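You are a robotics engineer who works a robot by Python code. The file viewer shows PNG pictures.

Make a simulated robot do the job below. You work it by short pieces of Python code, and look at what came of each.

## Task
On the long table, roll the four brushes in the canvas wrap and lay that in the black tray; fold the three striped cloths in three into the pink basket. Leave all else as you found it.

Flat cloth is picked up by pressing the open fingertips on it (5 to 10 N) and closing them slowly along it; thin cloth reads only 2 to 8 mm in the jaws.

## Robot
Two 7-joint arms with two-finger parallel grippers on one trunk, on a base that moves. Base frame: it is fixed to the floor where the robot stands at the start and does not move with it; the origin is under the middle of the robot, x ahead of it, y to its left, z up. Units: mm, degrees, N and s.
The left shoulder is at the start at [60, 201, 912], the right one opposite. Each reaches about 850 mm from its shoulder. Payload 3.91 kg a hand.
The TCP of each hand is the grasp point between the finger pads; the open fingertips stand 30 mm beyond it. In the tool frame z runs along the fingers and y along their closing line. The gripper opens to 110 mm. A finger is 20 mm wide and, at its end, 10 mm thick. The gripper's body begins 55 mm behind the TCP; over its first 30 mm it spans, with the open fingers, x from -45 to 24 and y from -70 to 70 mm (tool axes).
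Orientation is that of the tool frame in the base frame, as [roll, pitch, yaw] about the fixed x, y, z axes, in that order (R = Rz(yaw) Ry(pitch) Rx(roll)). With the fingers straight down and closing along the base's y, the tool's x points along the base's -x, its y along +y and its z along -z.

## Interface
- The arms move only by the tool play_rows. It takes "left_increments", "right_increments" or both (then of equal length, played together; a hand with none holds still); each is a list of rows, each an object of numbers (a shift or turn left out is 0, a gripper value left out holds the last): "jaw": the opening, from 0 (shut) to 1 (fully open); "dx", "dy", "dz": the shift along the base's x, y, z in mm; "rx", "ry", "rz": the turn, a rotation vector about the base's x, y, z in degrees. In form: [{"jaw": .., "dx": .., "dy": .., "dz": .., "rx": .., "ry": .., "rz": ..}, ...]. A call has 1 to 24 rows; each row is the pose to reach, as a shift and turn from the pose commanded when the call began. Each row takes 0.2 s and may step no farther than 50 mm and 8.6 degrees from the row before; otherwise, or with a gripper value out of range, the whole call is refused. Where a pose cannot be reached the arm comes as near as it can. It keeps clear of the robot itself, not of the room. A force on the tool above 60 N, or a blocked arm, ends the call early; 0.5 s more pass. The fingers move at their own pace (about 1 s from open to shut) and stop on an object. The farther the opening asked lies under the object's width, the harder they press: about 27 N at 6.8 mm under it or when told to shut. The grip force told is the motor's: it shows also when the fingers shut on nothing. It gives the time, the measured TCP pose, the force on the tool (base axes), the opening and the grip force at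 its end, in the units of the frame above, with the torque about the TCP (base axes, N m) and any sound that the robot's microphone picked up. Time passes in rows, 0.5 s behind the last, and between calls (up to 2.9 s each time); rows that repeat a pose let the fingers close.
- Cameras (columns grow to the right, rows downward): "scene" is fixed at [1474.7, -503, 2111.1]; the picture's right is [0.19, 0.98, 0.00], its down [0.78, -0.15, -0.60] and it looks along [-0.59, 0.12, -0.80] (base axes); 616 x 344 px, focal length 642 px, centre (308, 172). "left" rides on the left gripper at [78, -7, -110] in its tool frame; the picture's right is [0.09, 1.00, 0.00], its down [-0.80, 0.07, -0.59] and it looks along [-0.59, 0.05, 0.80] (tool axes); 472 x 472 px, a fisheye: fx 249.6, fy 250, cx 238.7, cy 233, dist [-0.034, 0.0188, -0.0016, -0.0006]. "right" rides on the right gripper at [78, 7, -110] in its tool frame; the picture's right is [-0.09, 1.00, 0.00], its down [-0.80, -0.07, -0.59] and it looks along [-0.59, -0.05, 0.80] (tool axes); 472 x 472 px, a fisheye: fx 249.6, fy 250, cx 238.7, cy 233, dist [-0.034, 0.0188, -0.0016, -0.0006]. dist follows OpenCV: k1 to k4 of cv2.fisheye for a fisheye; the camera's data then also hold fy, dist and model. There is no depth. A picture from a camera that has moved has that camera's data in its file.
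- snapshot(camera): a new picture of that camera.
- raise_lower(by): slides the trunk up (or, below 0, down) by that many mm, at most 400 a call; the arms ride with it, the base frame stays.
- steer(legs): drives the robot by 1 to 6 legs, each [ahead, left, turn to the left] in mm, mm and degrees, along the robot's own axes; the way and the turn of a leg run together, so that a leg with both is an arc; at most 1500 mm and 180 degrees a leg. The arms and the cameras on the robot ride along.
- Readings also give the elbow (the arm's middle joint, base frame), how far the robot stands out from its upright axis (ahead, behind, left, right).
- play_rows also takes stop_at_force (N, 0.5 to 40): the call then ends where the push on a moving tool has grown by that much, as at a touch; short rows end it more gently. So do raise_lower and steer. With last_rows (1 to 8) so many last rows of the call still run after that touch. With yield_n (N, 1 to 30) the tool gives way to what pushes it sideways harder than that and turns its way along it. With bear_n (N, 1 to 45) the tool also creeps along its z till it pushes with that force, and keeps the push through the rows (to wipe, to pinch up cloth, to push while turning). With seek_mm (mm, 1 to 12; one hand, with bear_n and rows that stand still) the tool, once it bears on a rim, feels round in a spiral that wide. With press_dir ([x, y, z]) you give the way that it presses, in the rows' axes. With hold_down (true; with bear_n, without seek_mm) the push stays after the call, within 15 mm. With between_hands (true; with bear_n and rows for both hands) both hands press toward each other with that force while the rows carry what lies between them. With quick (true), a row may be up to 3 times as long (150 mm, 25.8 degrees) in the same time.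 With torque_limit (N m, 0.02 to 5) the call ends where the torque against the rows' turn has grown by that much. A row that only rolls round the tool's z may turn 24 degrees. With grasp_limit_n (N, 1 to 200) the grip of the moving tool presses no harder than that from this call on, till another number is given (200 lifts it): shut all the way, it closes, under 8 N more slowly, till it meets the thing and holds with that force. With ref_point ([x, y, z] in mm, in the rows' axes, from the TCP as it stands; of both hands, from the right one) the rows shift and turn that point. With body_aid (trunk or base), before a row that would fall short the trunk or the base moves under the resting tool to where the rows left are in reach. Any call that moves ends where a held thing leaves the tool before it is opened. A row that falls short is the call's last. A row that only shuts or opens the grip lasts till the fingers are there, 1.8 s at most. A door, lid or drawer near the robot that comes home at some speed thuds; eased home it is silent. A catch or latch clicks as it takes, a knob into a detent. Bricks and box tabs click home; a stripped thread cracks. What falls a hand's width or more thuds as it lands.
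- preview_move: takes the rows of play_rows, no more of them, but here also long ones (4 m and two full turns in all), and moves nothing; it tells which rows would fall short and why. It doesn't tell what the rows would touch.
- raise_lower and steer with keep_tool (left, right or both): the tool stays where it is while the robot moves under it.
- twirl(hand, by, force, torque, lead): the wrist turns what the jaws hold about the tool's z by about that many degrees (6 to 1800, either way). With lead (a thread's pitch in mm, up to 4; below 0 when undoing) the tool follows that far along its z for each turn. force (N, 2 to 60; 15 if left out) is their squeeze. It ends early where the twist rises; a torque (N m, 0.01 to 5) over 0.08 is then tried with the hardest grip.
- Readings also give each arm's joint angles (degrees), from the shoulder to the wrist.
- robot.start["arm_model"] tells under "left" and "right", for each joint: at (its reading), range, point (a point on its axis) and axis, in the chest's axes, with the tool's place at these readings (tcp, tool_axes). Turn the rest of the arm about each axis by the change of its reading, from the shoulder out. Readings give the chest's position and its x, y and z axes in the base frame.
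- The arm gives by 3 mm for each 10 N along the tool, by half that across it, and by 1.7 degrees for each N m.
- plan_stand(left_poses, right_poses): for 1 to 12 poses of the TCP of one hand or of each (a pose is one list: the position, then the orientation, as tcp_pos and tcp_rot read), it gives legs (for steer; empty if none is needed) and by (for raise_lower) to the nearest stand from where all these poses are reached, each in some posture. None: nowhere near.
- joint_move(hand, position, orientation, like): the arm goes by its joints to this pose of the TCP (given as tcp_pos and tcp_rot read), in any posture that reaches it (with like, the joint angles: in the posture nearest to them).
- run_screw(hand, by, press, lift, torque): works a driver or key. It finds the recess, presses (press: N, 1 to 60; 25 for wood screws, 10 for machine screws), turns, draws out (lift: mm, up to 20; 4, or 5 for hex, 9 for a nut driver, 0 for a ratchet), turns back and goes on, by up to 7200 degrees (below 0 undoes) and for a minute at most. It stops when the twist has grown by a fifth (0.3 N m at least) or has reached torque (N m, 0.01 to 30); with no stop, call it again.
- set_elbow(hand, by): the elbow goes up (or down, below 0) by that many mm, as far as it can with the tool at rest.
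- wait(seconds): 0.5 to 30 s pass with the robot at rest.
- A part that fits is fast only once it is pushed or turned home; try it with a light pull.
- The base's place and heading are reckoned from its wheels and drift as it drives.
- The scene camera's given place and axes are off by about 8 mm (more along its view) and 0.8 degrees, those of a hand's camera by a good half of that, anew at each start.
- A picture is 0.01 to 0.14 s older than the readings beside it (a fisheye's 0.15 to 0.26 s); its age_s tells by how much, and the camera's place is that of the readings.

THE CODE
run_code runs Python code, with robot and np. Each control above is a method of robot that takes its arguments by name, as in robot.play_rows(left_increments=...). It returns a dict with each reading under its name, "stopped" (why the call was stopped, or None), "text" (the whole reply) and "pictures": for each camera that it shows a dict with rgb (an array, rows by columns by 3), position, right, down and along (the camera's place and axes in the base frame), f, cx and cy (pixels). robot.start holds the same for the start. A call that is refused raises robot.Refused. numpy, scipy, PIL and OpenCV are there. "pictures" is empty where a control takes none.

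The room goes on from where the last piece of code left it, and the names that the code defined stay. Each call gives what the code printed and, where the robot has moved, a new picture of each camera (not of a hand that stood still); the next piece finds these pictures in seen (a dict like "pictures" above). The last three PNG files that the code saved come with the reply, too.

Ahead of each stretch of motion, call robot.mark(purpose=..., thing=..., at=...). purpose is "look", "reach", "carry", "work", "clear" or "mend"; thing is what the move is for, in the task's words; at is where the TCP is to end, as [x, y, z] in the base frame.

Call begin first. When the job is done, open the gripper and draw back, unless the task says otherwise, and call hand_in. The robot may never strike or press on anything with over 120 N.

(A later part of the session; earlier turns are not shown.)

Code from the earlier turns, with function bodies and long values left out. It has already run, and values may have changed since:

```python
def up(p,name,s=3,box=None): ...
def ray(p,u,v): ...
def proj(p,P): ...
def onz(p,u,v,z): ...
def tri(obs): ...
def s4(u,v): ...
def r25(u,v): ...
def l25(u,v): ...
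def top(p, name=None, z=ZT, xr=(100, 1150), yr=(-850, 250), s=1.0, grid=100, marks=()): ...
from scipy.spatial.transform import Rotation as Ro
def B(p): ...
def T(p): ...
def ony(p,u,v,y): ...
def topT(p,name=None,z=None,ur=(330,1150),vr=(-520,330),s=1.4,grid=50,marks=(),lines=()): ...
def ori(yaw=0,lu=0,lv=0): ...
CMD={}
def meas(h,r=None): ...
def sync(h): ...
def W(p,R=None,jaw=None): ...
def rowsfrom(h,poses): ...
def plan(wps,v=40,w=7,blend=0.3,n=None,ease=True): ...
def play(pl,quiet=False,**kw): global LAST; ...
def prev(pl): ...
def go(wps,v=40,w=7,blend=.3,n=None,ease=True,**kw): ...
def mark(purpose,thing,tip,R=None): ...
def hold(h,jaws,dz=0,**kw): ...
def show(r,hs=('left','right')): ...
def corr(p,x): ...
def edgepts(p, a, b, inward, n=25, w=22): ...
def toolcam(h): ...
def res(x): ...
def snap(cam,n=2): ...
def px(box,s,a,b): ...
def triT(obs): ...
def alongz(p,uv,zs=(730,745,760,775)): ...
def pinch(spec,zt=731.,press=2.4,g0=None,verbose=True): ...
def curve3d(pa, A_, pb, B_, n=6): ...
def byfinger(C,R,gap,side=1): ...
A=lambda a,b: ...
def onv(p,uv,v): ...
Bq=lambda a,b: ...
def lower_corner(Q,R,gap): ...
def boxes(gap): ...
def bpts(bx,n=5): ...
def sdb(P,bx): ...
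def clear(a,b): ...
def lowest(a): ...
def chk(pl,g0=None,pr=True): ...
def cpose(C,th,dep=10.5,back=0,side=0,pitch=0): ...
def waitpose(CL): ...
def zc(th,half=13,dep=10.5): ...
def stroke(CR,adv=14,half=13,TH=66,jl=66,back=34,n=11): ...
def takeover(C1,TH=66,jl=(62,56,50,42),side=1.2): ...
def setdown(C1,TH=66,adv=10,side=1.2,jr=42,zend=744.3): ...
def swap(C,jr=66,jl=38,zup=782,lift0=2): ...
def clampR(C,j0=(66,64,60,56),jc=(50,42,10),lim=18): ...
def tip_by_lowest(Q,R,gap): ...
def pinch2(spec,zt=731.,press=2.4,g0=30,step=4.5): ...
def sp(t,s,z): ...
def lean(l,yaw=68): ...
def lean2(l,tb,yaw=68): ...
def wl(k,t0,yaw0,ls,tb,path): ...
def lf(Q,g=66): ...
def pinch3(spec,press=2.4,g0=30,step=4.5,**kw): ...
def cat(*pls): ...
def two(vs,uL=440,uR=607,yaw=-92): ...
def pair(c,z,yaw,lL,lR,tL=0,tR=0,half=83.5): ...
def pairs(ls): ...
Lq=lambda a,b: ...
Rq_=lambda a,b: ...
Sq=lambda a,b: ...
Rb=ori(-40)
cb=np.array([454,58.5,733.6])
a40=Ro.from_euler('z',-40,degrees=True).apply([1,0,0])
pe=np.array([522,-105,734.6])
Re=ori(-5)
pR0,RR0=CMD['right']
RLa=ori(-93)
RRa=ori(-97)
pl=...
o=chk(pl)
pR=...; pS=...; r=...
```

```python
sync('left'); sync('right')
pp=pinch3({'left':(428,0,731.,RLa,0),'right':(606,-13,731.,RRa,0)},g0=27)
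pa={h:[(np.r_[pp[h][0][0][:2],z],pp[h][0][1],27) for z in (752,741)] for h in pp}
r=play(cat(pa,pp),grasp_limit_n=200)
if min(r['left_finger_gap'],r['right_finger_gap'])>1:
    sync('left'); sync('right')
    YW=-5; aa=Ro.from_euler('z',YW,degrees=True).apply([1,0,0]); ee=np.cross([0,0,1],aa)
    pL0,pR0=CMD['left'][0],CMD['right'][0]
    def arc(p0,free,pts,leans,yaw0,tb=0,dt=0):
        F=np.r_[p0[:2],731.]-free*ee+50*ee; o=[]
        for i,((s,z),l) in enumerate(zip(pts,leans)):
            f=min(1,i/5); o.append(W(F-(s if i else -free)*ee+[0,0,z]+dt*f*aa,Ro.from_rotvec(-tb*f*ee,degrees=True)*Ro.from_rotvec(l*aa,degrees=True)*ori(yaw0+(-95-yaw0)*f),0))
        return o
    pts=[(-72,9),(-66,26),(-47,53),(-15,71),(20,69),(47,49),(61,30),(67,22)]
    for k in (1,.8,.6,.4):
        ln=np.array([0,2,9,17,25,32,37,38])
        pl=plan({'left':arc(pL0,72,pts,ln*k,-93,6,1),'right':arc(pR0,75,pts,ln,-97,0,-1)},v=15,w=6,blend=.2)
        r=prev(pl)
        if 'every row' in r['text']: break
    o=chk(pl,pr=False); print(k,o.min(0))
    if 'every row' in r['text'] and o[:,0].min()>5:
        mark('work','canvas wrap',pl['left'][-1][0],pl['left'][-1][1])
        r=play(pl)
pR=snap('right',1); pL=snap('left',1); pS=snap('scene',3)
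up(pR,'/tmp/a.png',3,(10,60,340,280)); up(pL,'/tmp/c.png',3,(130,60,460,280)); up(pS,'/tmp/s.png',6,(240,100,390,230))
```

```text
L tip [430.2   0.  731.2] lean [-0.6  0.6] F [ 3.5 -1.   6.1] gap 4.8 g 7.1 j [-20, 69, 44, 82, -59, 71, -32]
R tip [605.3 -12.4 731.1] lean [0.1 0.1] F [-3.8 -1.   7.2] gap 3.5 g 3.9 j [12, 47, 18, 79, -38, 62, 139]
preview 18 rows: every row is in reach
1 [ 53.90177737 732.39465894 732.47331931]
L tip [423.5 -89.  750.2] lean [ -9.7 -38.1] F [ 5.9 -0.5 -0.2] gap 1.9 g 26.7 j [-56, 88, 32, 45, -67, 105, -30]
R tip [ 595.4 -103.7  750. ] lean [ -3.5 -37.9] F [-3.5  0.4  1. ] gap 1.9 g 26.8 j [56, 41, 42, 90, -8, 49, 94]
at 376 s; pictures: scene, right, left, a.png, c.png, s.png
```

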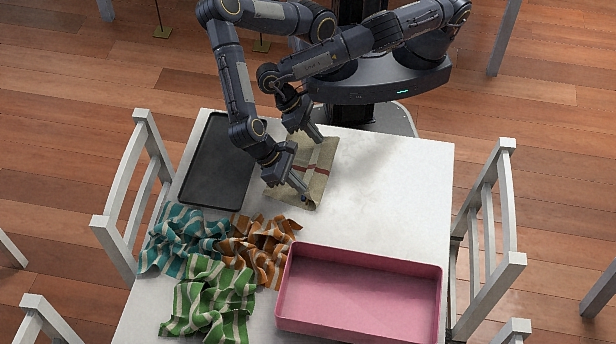

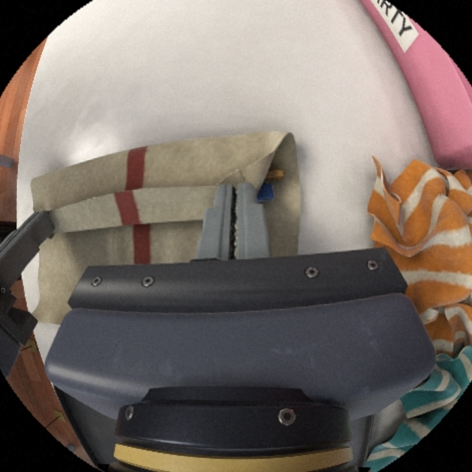

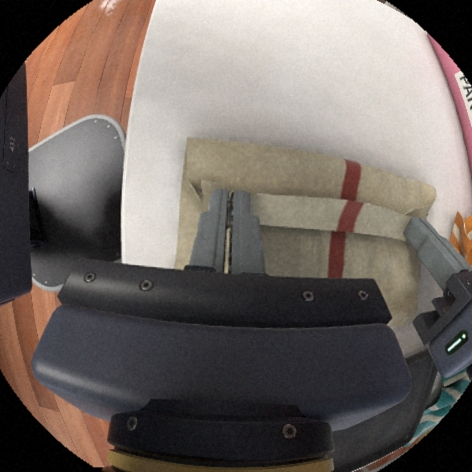

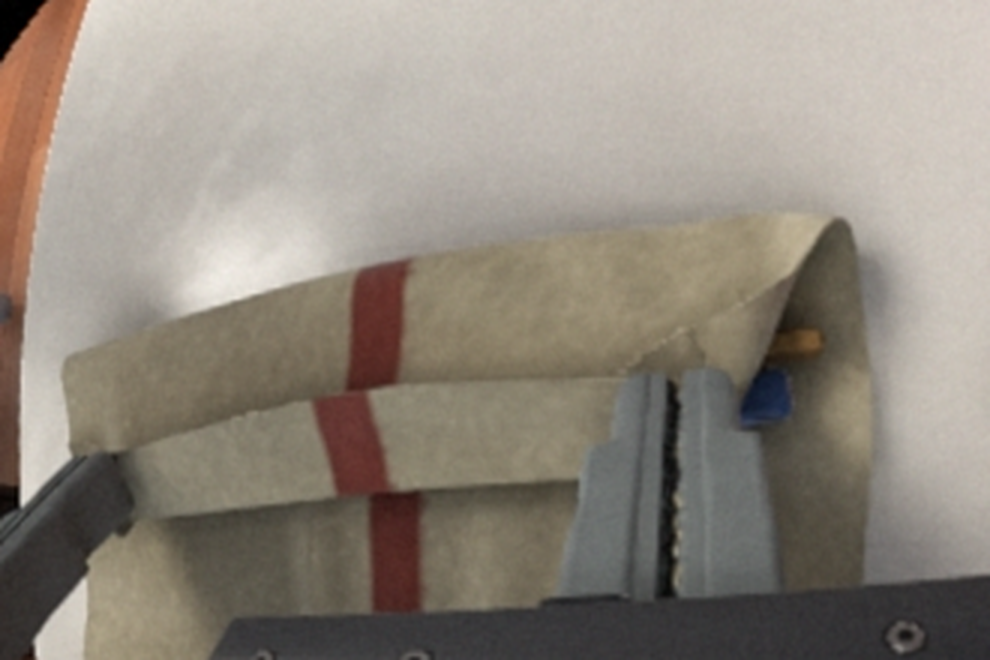

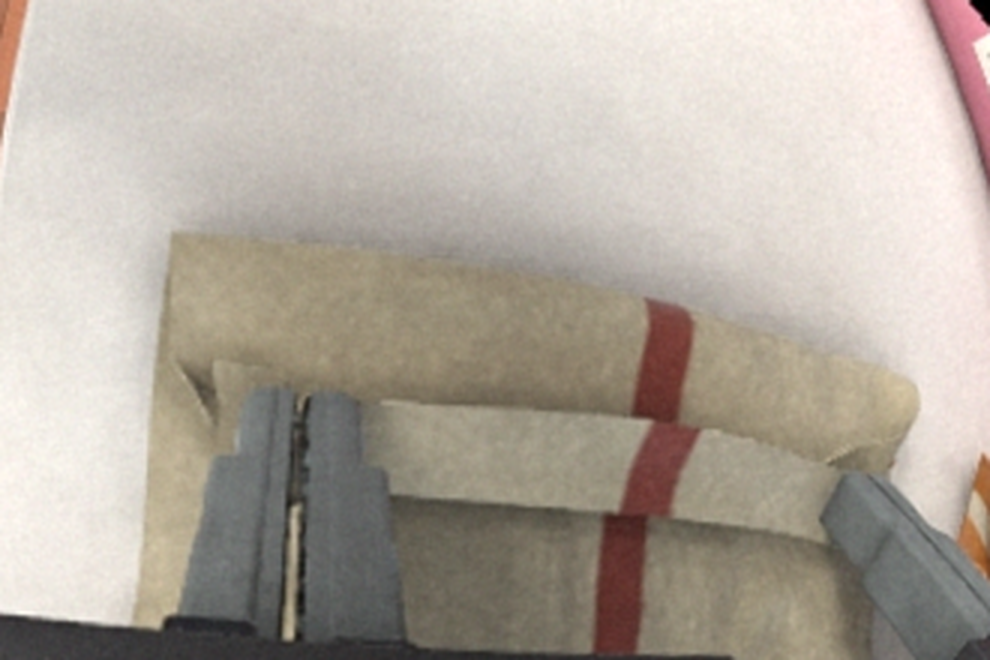

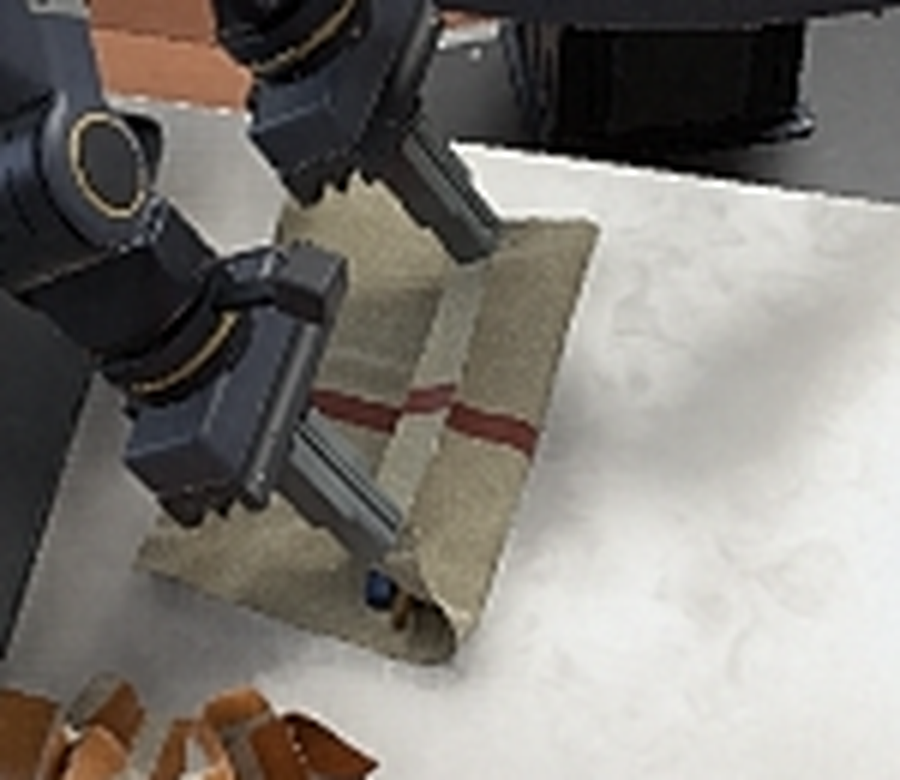

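```python
sync('left'); sync('right')
(pL0,RL0),(pR0,RR0)=CMD['left'],CMD['right']
rr_=lambda a:Ro.from_rotvec(a*aa,degrees=True)
pl=plan({'left':[W(pL0+9*aa-9*ee+[0,0,1.5],rr_(5)*RL0,0)],'right':[W(pR0-9*aa-9*ee+[0,0,2],rr_(10)*RR0,0)]},v=5,w=4)
r=prev(pl); o=chk(pl,pr=False)
if 'every row' in r['text'] and o[:,0].min()>5:
    r=play(pl)
pR=snap('right',1); pL=snap('left',1); pS=snap('scene',3)
up(pR,'/tmp/a.png',3,(10,60,340,280)); up(pL,'/tmp/c.png',3,(130,60,460,280)); up(pS,'/tmp/s.png',6,(240,100,390,230))
```

```text
preview 5 rows: every row is in reach
L tip [429.3 -99.  751.5] lean [-10.6 -43.1] F [ 2.7 -0.3 -0.4] gap 1.9 g 27.3 j [-60, 94, 29, 34, -68, 110, -35]
R tip [ 588.  -113.1  752.3] lean [ -6.  -47.9] F [-0.4 -0.1 -0.4] gap 1.9 g 27.6 j [66, 45, 48, 91, -2, 49, 84]
at 377 s; pictures: scene, right, left, a.png, c.png, s.png
```

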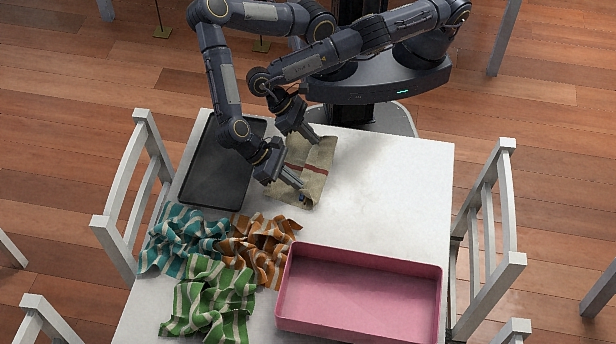

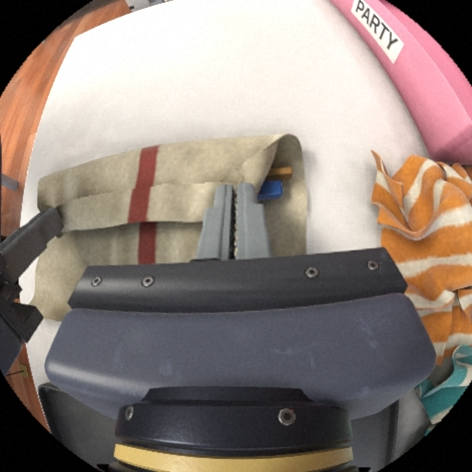

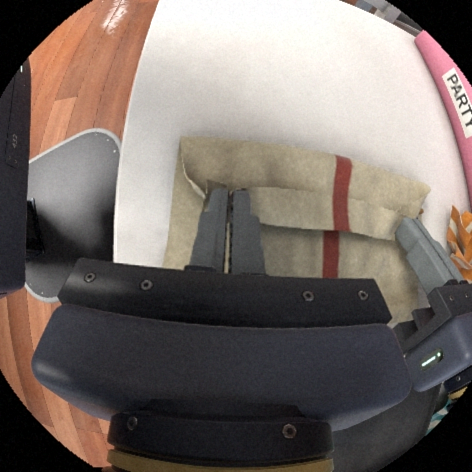

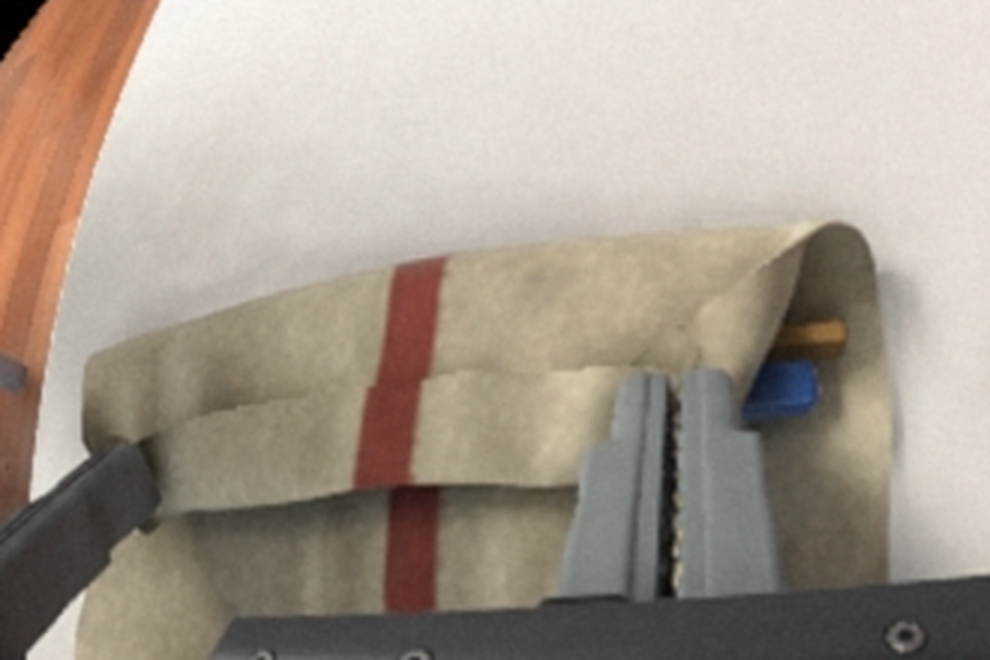

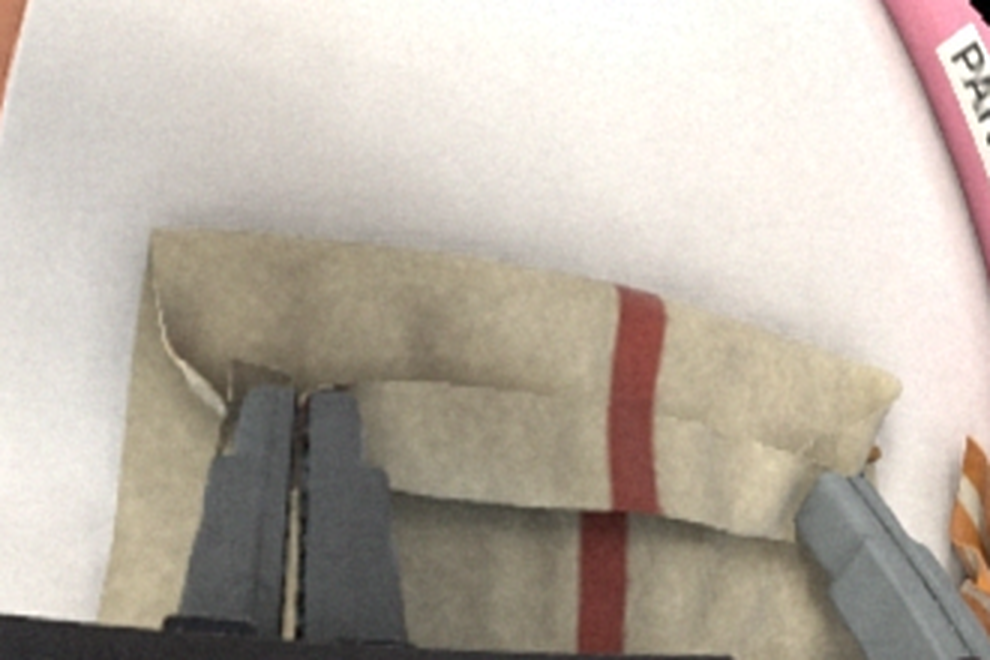

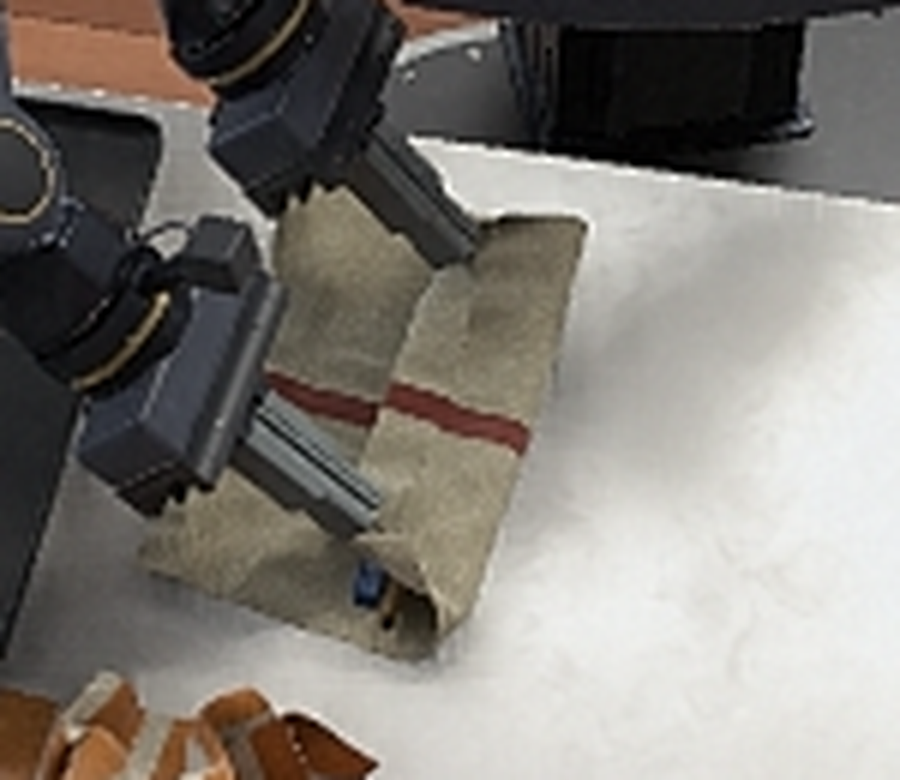

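```python
pR=snap('right',3); pL=snap('left',3); pS=snap('scene',8)
topT(pL,'/tmp/c.png',746,(380,640),(-190,-10),4,10); topT(pR,'/tmp/a.png',746,(400,660),(-190,-10),4,10); topT(pS,'/tmp/b.png',740,(340,680),(-260,0),3,20)
Lq=lambda a,b:(pL,px((130,60),3,a,b)); Rq_=lambda a,b:(pR,px((10,60),3,a,b))
print('hem edge',triT([Lq(612,405),Rq_(370,388)]),'fold',triT([Lq(612,510),Rq_(354,488)]),'left',triT([Lq(618,287),Rq_(395,267)]))
print('blue end',triT([Rq_(817,385),(pS,px((240,100),6,366,597))]))
```

```text
hem edge (array([512.5, -90.4, 747.8]), [1.3, 1.3]) fold (array([ 508.8, -117.2,  750.1]), [0.5, 0.5]) left (array([519.2, -56.3, 747.8]), [1.2, 1.2])
blue end (array([ 620.2, -106.5,  737.1]), [1.2, 1.2])
at 377 s; pictures: c.png, a.png, b.png
```

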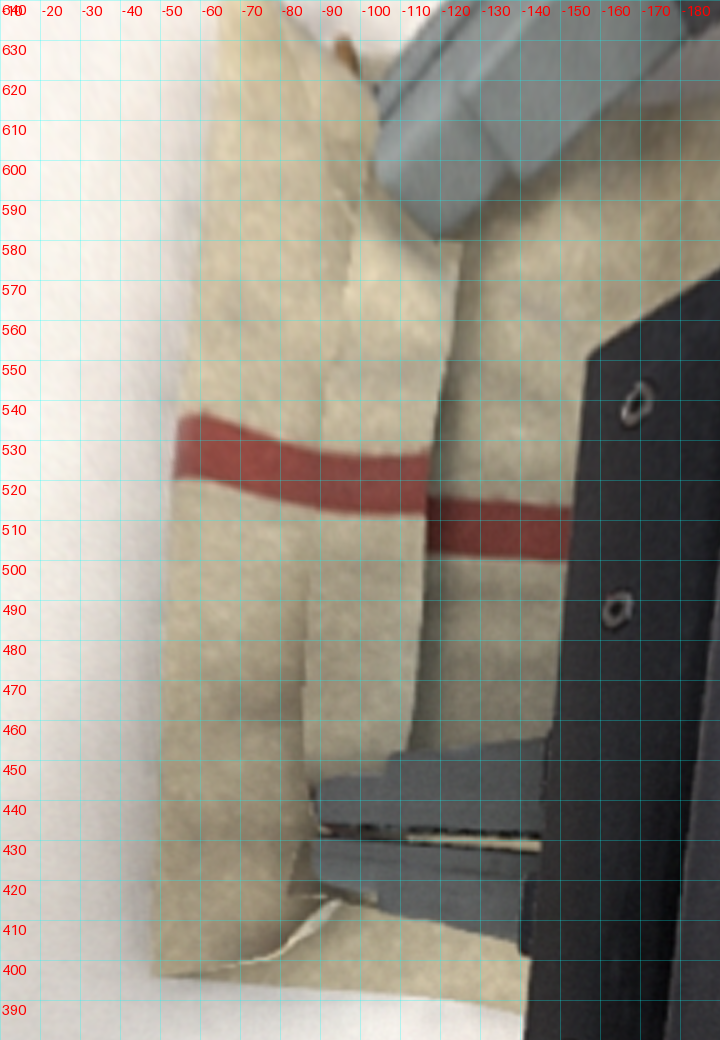

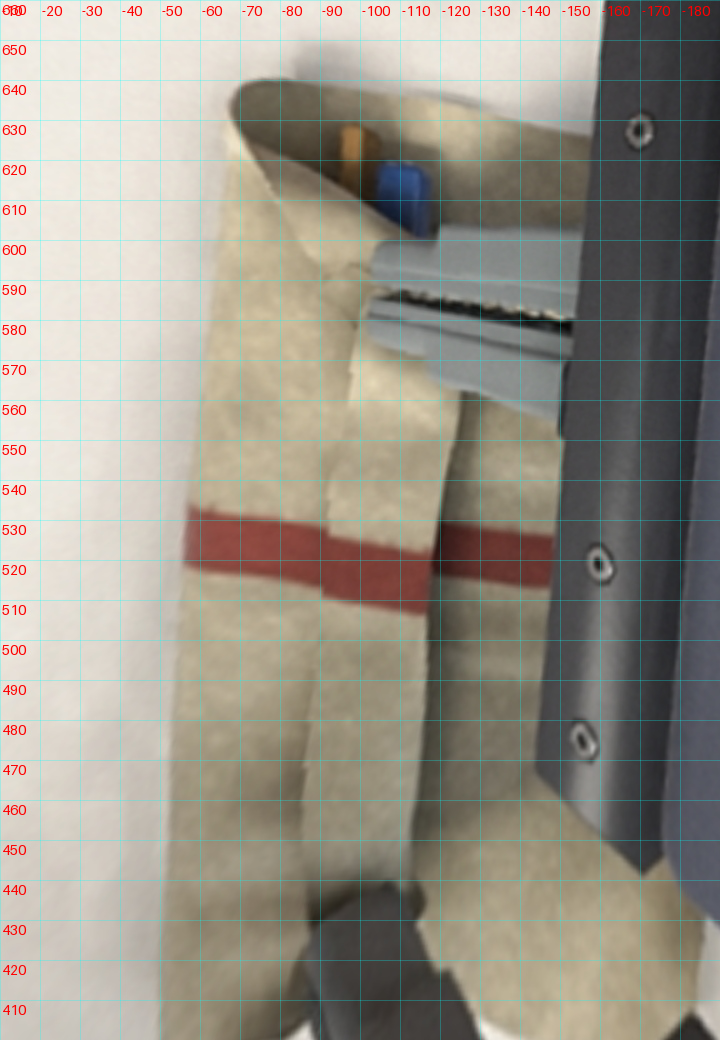

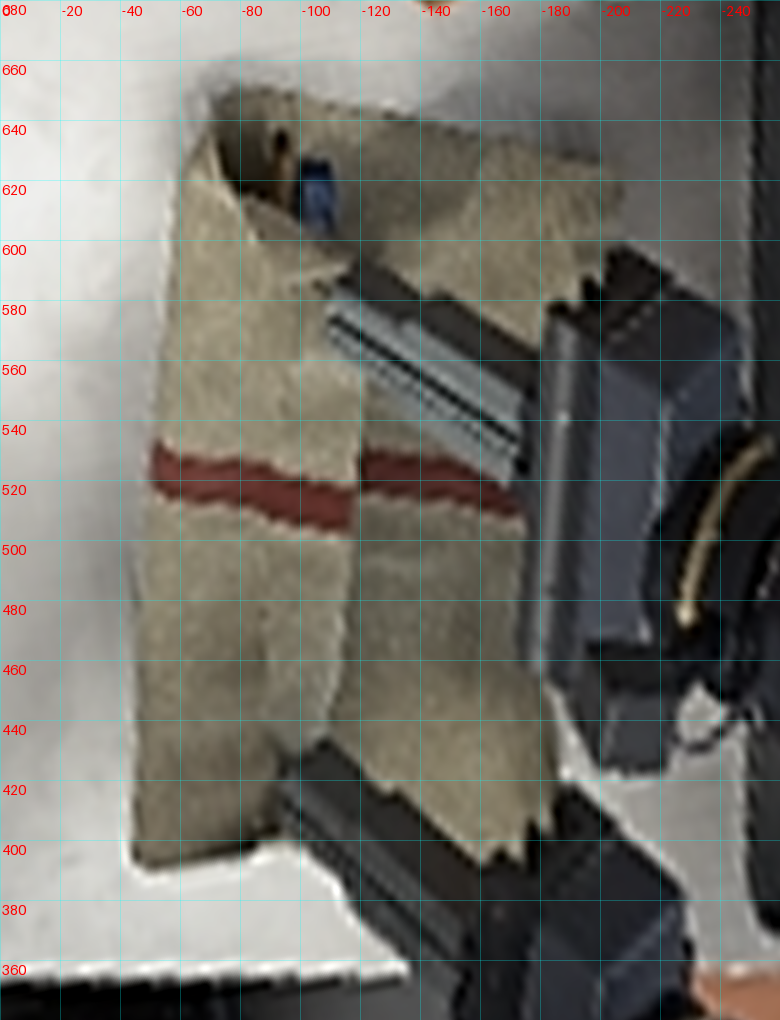

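```python
sync('left'); sync('right')
def stations(F,tL,tR,pts,yL=-95,yR=-95,tb=(0,0),jaw=0):
    "F: foot point on the axis; pts: (e offset, height, lean left)"
    o={'left':[],'right':[]}
    for s,z,l in pts:
        for h,t,y,b in (('left',tL,yL,tb[0]),('right',tR,yR,tb[1])):
            o[h].append(W(F+t*aa+s*ee+[0,0,z],Ro.from_rotvec(-b*ee,degrees=True)*Ro.from_rotvec(-l*aa,degrees=True)*ori(y),jaw))
    return o
F=np.array([520,-54,731.])
mark('mend','canvas wrap',F-86*aa+152*ee,ori(-95))
pl=plan(stations(F,-86,80,[(-45,46,-36),(-18,76,-25),(4,92,-15),(45,84,-6),(90,54,0),(125,20,4),(150,7,4)],tb=(3,0)),v=17,w=6.5,blend=.2)
r=prev(pl); o=chk(pl,pr=False)
if 'every row' in r['text'] and o[:,0].min()>5:
    r=play(pl)
pS=snap('scene',6); topT(pS,'/tmp/b.png',735,(340,680),(-220,140),2.8,20)
```

```text
preview 18 rows: every row is in reach
L tip [447.8 103.3 738. ] lean [-2.8  3.9] F [-0.3 -0.3  0.3] gap 1.9 g 27.0 j [-4, 62, 46, 89, -60, 67, -44]
R tip [612.5  88.9 738.1] lean [0.4 4. ] F [-0.6 -0.2 -0.6] gap 1.9 g 26.7 j [0, 58, 20, 62, -42, 74, 145]
at 382 s; pictures: scene, right, left, b.png
```

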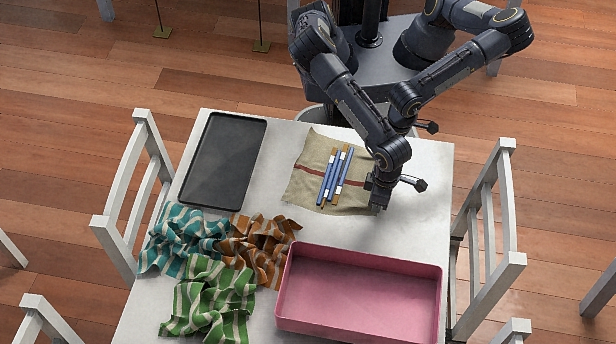

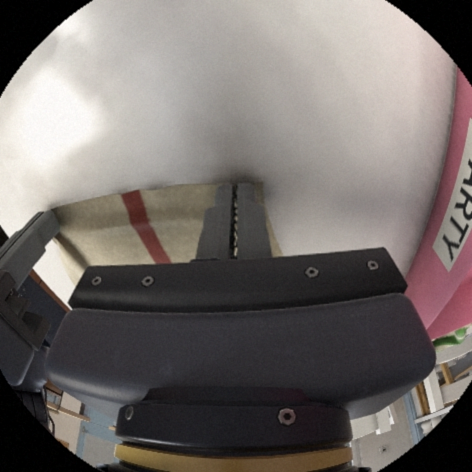

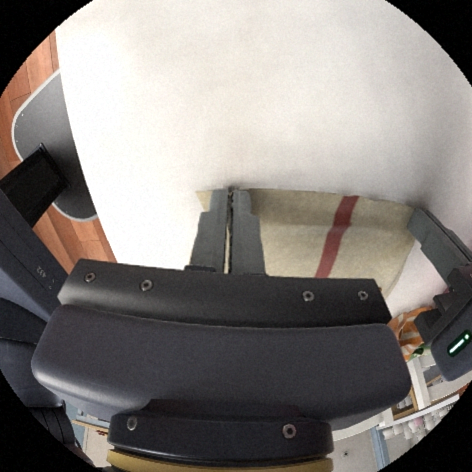

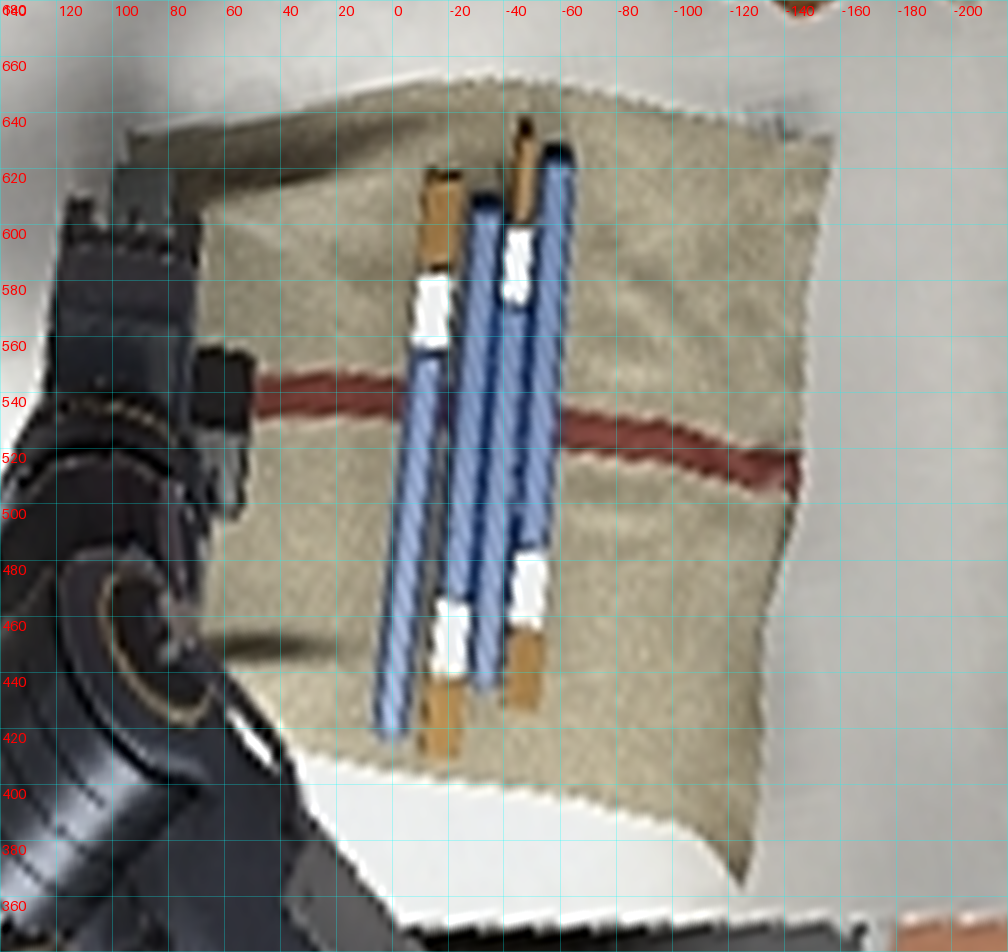

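```python
sync('left'); sync('right')
pL0,RL0=CMD['left']; pR0,RR0=CMD['right']
r=play({'left':[(pL0+[-8,0,-1],RL0,22),(pL0+[-12,0,1],RL0,28)],'right':[(pR0+[8,-1,-1],RR0,22),(pR0+[12,-1,1],RR0,28)]},quiet=True)
RLa=ori(-96); RRa=ori(-96)
mark('reach','canvas wrap',[428,-128,731],RLa)
pl=plan({'left':[W(pL0+[-13,-4,30],RL0,30),W([428,-20,790],RLa,30),W([424,-120,782],RLa,30)],
         'right':[W(pR0+[12,-4,30],RR0,30),W([615,-40,785],RRa,30),W([604,-142,765],RRa,30)]},v=34,w=8,blend=.35)
o=chk(pl,pr=False); r=prev(pl)
if 'every row' in r['text'] and o[:,0].min()>5:
    r=play(pl); pR=snap('right',3); pL=snap('left',3); pS=snap('scene',6)
    up(pR,'/tmp/a.png',3.4,(50,60,340,280)); up(pL,'/tmp/c.png',3.4,(130,60,420,280)); topT(pS,'/tmp/b.png',735,(340,680),(-220,140),2.8,20)
```

```text
preview 10 rows: every row is in reach
L tip [ 424.6 -120.5  782.2] lean [0.2 0.4] F [-0.1 -0.   0. ] gap 31.0 g 0.0 j [-38, 75, 46, 62, -54, 82, -33]
R tip [ 603.5 -142.8  764.7] lean [0.3 0.2] F [-0.2 -0.3 -0.3] gap 31.0 g 0.0 j [27, 35, 21, 84, -36, 64, 123]
at 386 s; pictures: scene, right, left, a.png, c.png, b.png
```

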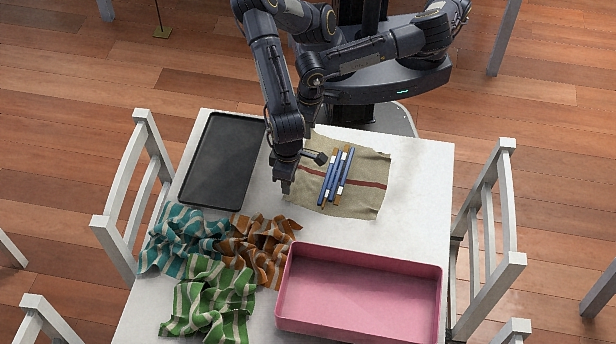

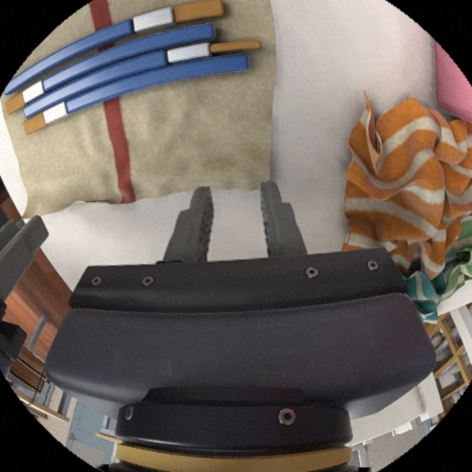

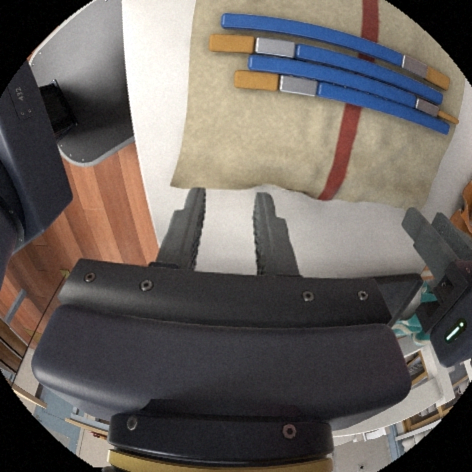

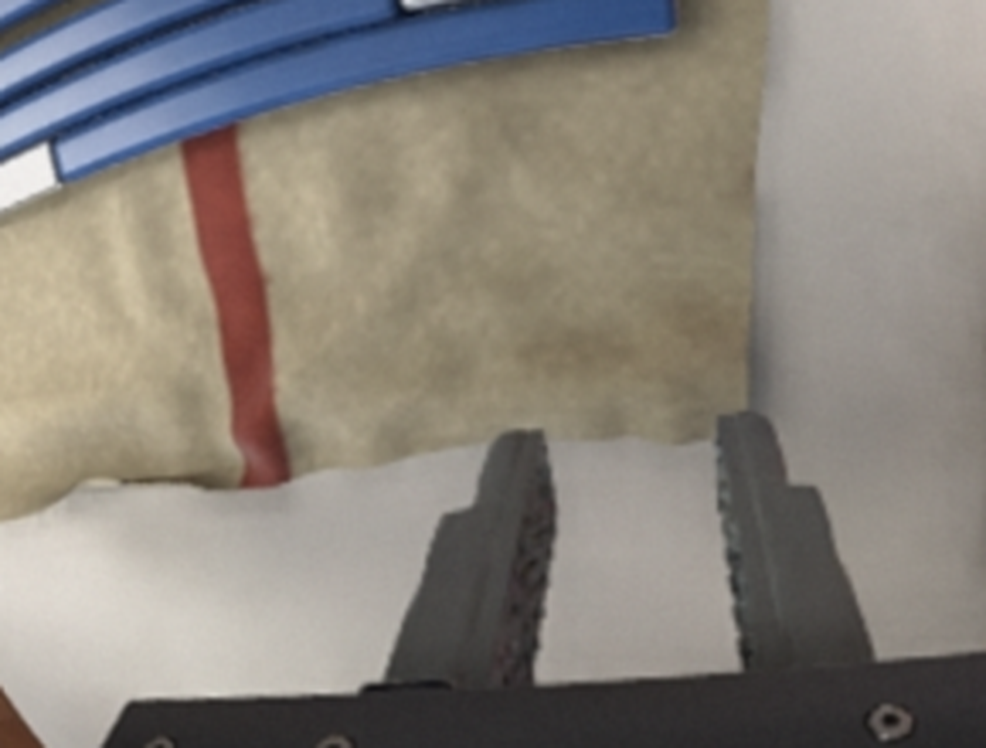

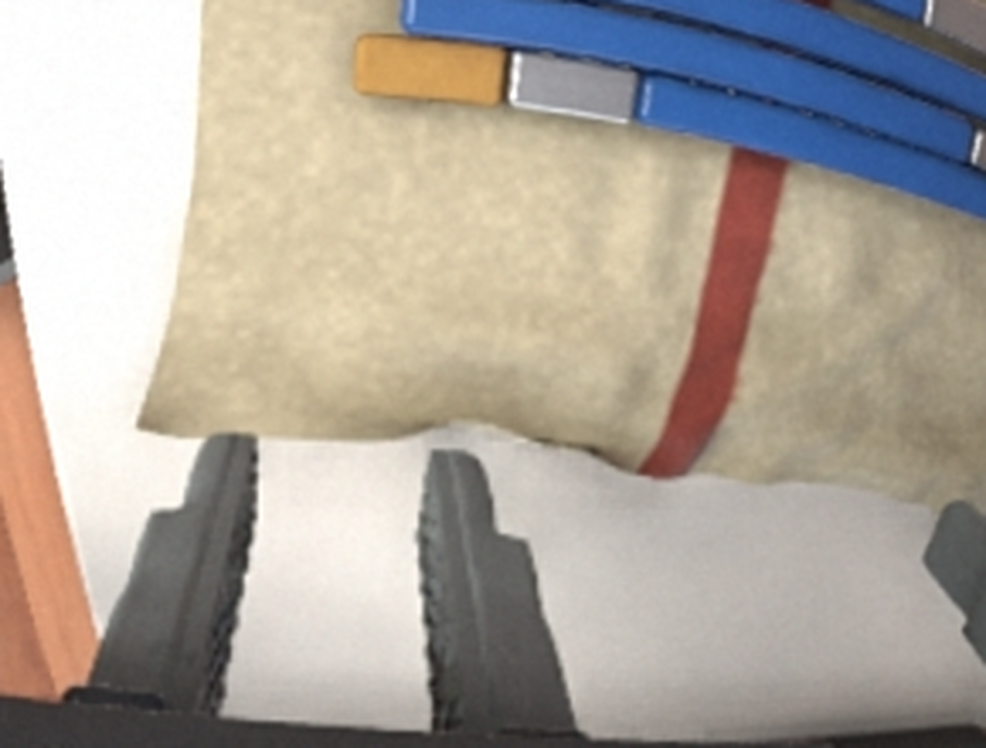

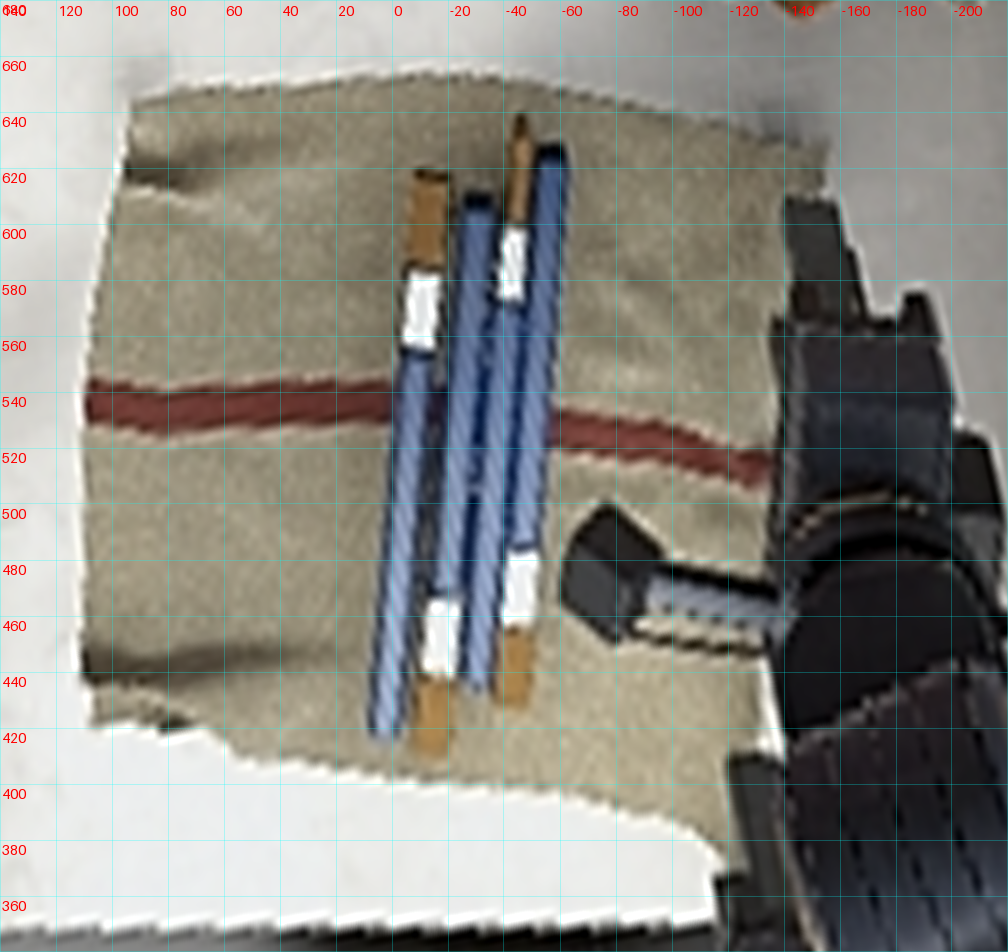

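```python
up(pR,'/tmp/a.png',8,(0,160,140,240))
Lq=lambda a,b:(pL,px((130,60),3.4,a,b)); Rq_=lambda a,b:(pR,px((50,60),3.4,a,b))
print('stripe',triT([Lq(640,472),Rq_(243,487)]),triT([Lq(685,476),Rq_(290,481)]),'notch',triT([Lq(450,422),Rq_(85,482)]))
print('corner',triT([Lq(137,428),(pR,(26,212))]))
for q in [(137,428),(200,436),(300,440),(390,438)]: print(q,alongz(pL,Lq(*q)[1],(731,745,755,765)))
for q in [(400,460),(480,445),(620,437),(700,443),(748,415)]: print('R',q,alongz(pR,Rq_(*q)[1],(731,738)))
```

```text
stripe (array([ 502.6, -143.3,  737.4]), [0.5, 0.5]) (array([ 516. , -144.8,  736.7]), [0.7, 0.7]) notch (array([ 451.9, -130.4,  736.1]), [0.2, 0.2])
corner (array([ 375.6, -124.7,  740.9]), [2.7, 2.7])
(137, 428) [[372.0, -132.0, 731.0], [376.0, -126.0, 745.0], [379.0, -121.0, 755.0], [382.0, -116.0, 765.0]]
(200, 436) [[388.0, -136.0, 731.0], [392.0, -129.0, 745.0], [394.0, -124.0, 755.0], [396.0, -119.0, 765.0]]
(300, 440) [[414.0, -137.0, 731.0], [416.0, -130.0, 745.0], [417.0, -125.0, 755.0], [418.0, -120.0, 765.0]]
(390, 438) [[437.0, -137.0, 731.0], [437.0, -130.0, 745.0], [437.0, -125.0, 755.0], [437.0, -120.0, 765.0]]
R (400, 460) [[544.0, -149.0, 731.0], [546.0, -146.0, 738.0]]
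R (480, 445) [[564.0, -150.0, 731.0], [566.0, -146.0, 738.0]]
R (620, 437) [[597.0, -154.0, 731.0], [598.0, -151.0, 738.0]]
R (700, 443) [[615.0, -159.0, 731.0], [615.0, -156.0, 738.0]]
R (748, 415) [[627.0, -154.0, 731.0], [627.0, -150.0, 738.0]]
at 386 s; pictures: a.png
```

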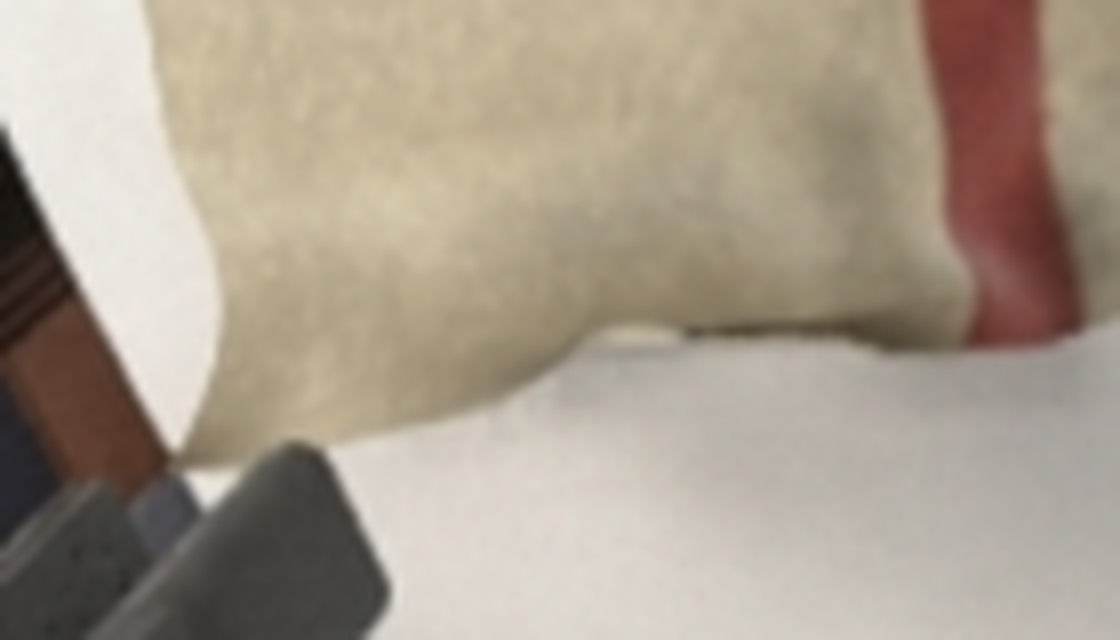

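```python
sync('left'); sync('right')
RLa=ori(-93); RRa=ori(-97)
pp=pinch3({'left':(420,-126,731.,RLa,1),'right':(587,-145.5,731.,RRa,-1)},g0=29)
pa=plan({h:[W(pp[h][0][0]+[0,0,10],pp[h][0][1],29)] for h in pp},v=18)
r=play(cat(pa,pp),grasp_limit_n=200)
if min(r['left_finger_gap'],r['right_finger_gap'])>1.3:
    sync('left'); sync('right')
    F=np.array([520,-55,731.]); tL=(CMD['left'][0]-F)@aa; tR=(CMD['right'][0]-F)@aa; print(tL,tR)
    pts=[(-73,13,0),(-52,36,5),(-19,49,14),(18,48,25),(44,36,34),(57,26,39),(62,23,41)]
    w={'left':[],'right':[]}
    for i,(s,z,l) in enumerate(pts):
        f=min(1,(i+1)/5)
        for h,t,k,tb in (('left',tL+12*f,1,3*f),('right',tR+11*f,1.09,5*f)):
            w[h].append(W(F+t*aa+(s*k if s<0 else s+2*(k>1))*ee+[0,0,z*(k if i<4 else 1)],Ro.from_rotvec(-tb*ee,degrees=True)*Ro.from_rotvec(-l*aa,degrees=True)*ori(-95),0))
    pl=plan(w,v=14,w=6,blend=.2); r=prev(pl); o=chk(pl,pr=False); print(o.min(0))
    if 'every row' in r['text'] and o[:,0].min()>5:
        mark('work','canvas wrap',pl['left'][-1][0],pl['left'][-1][1])
        r=play(pl)
pR=snap('right',1); pL=snap('left',1); pS=snap('scene',3)
up(pR,'/tmp/a.png',3,(10,60,340,280)); up(pL,'/tmp/c.png',3,(130,60,460,280)); up(pS,'/tmp/s.png',6,(270,100,420,230))
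```

```text
L tip [ 417.5 -125.7  731. ] lean [0.2 0.1] F [-1.9 -0.9  7.3] gap 1.9 g 27.2 j [-37, 79, 44, 64, -56, 76, -28]
R tip [ 590.3 -145.2  731.1] lean [-0.4 -0.3] F [1.5 0.  7.1] gap 2.2 g 3.7 j [29, 36, 20, 90, -38, 57, 127]
-95.9387117887797 77.9196710286234
preview 15 rows: every row is in reach
[ 48.33131269 737.38538506 737.89117898]
L tip [442.   14.3 751.2] lean [ 1.  41.1] F [-3.8  0.4  2.4] gap 1.6 g 27.0 j [11, 75, 62, 90, -48, 53, -57]
R tip [613.1   1.  751.3] lean [-0.4 41.5] F [-0.7  0.2 -0.1] gap 2.2 g 3.7 j [-9, 67, 7, 54, -56, 98, 148]
at 394 s; pictures: scene, right, left, a.png, c.png, s.png
```

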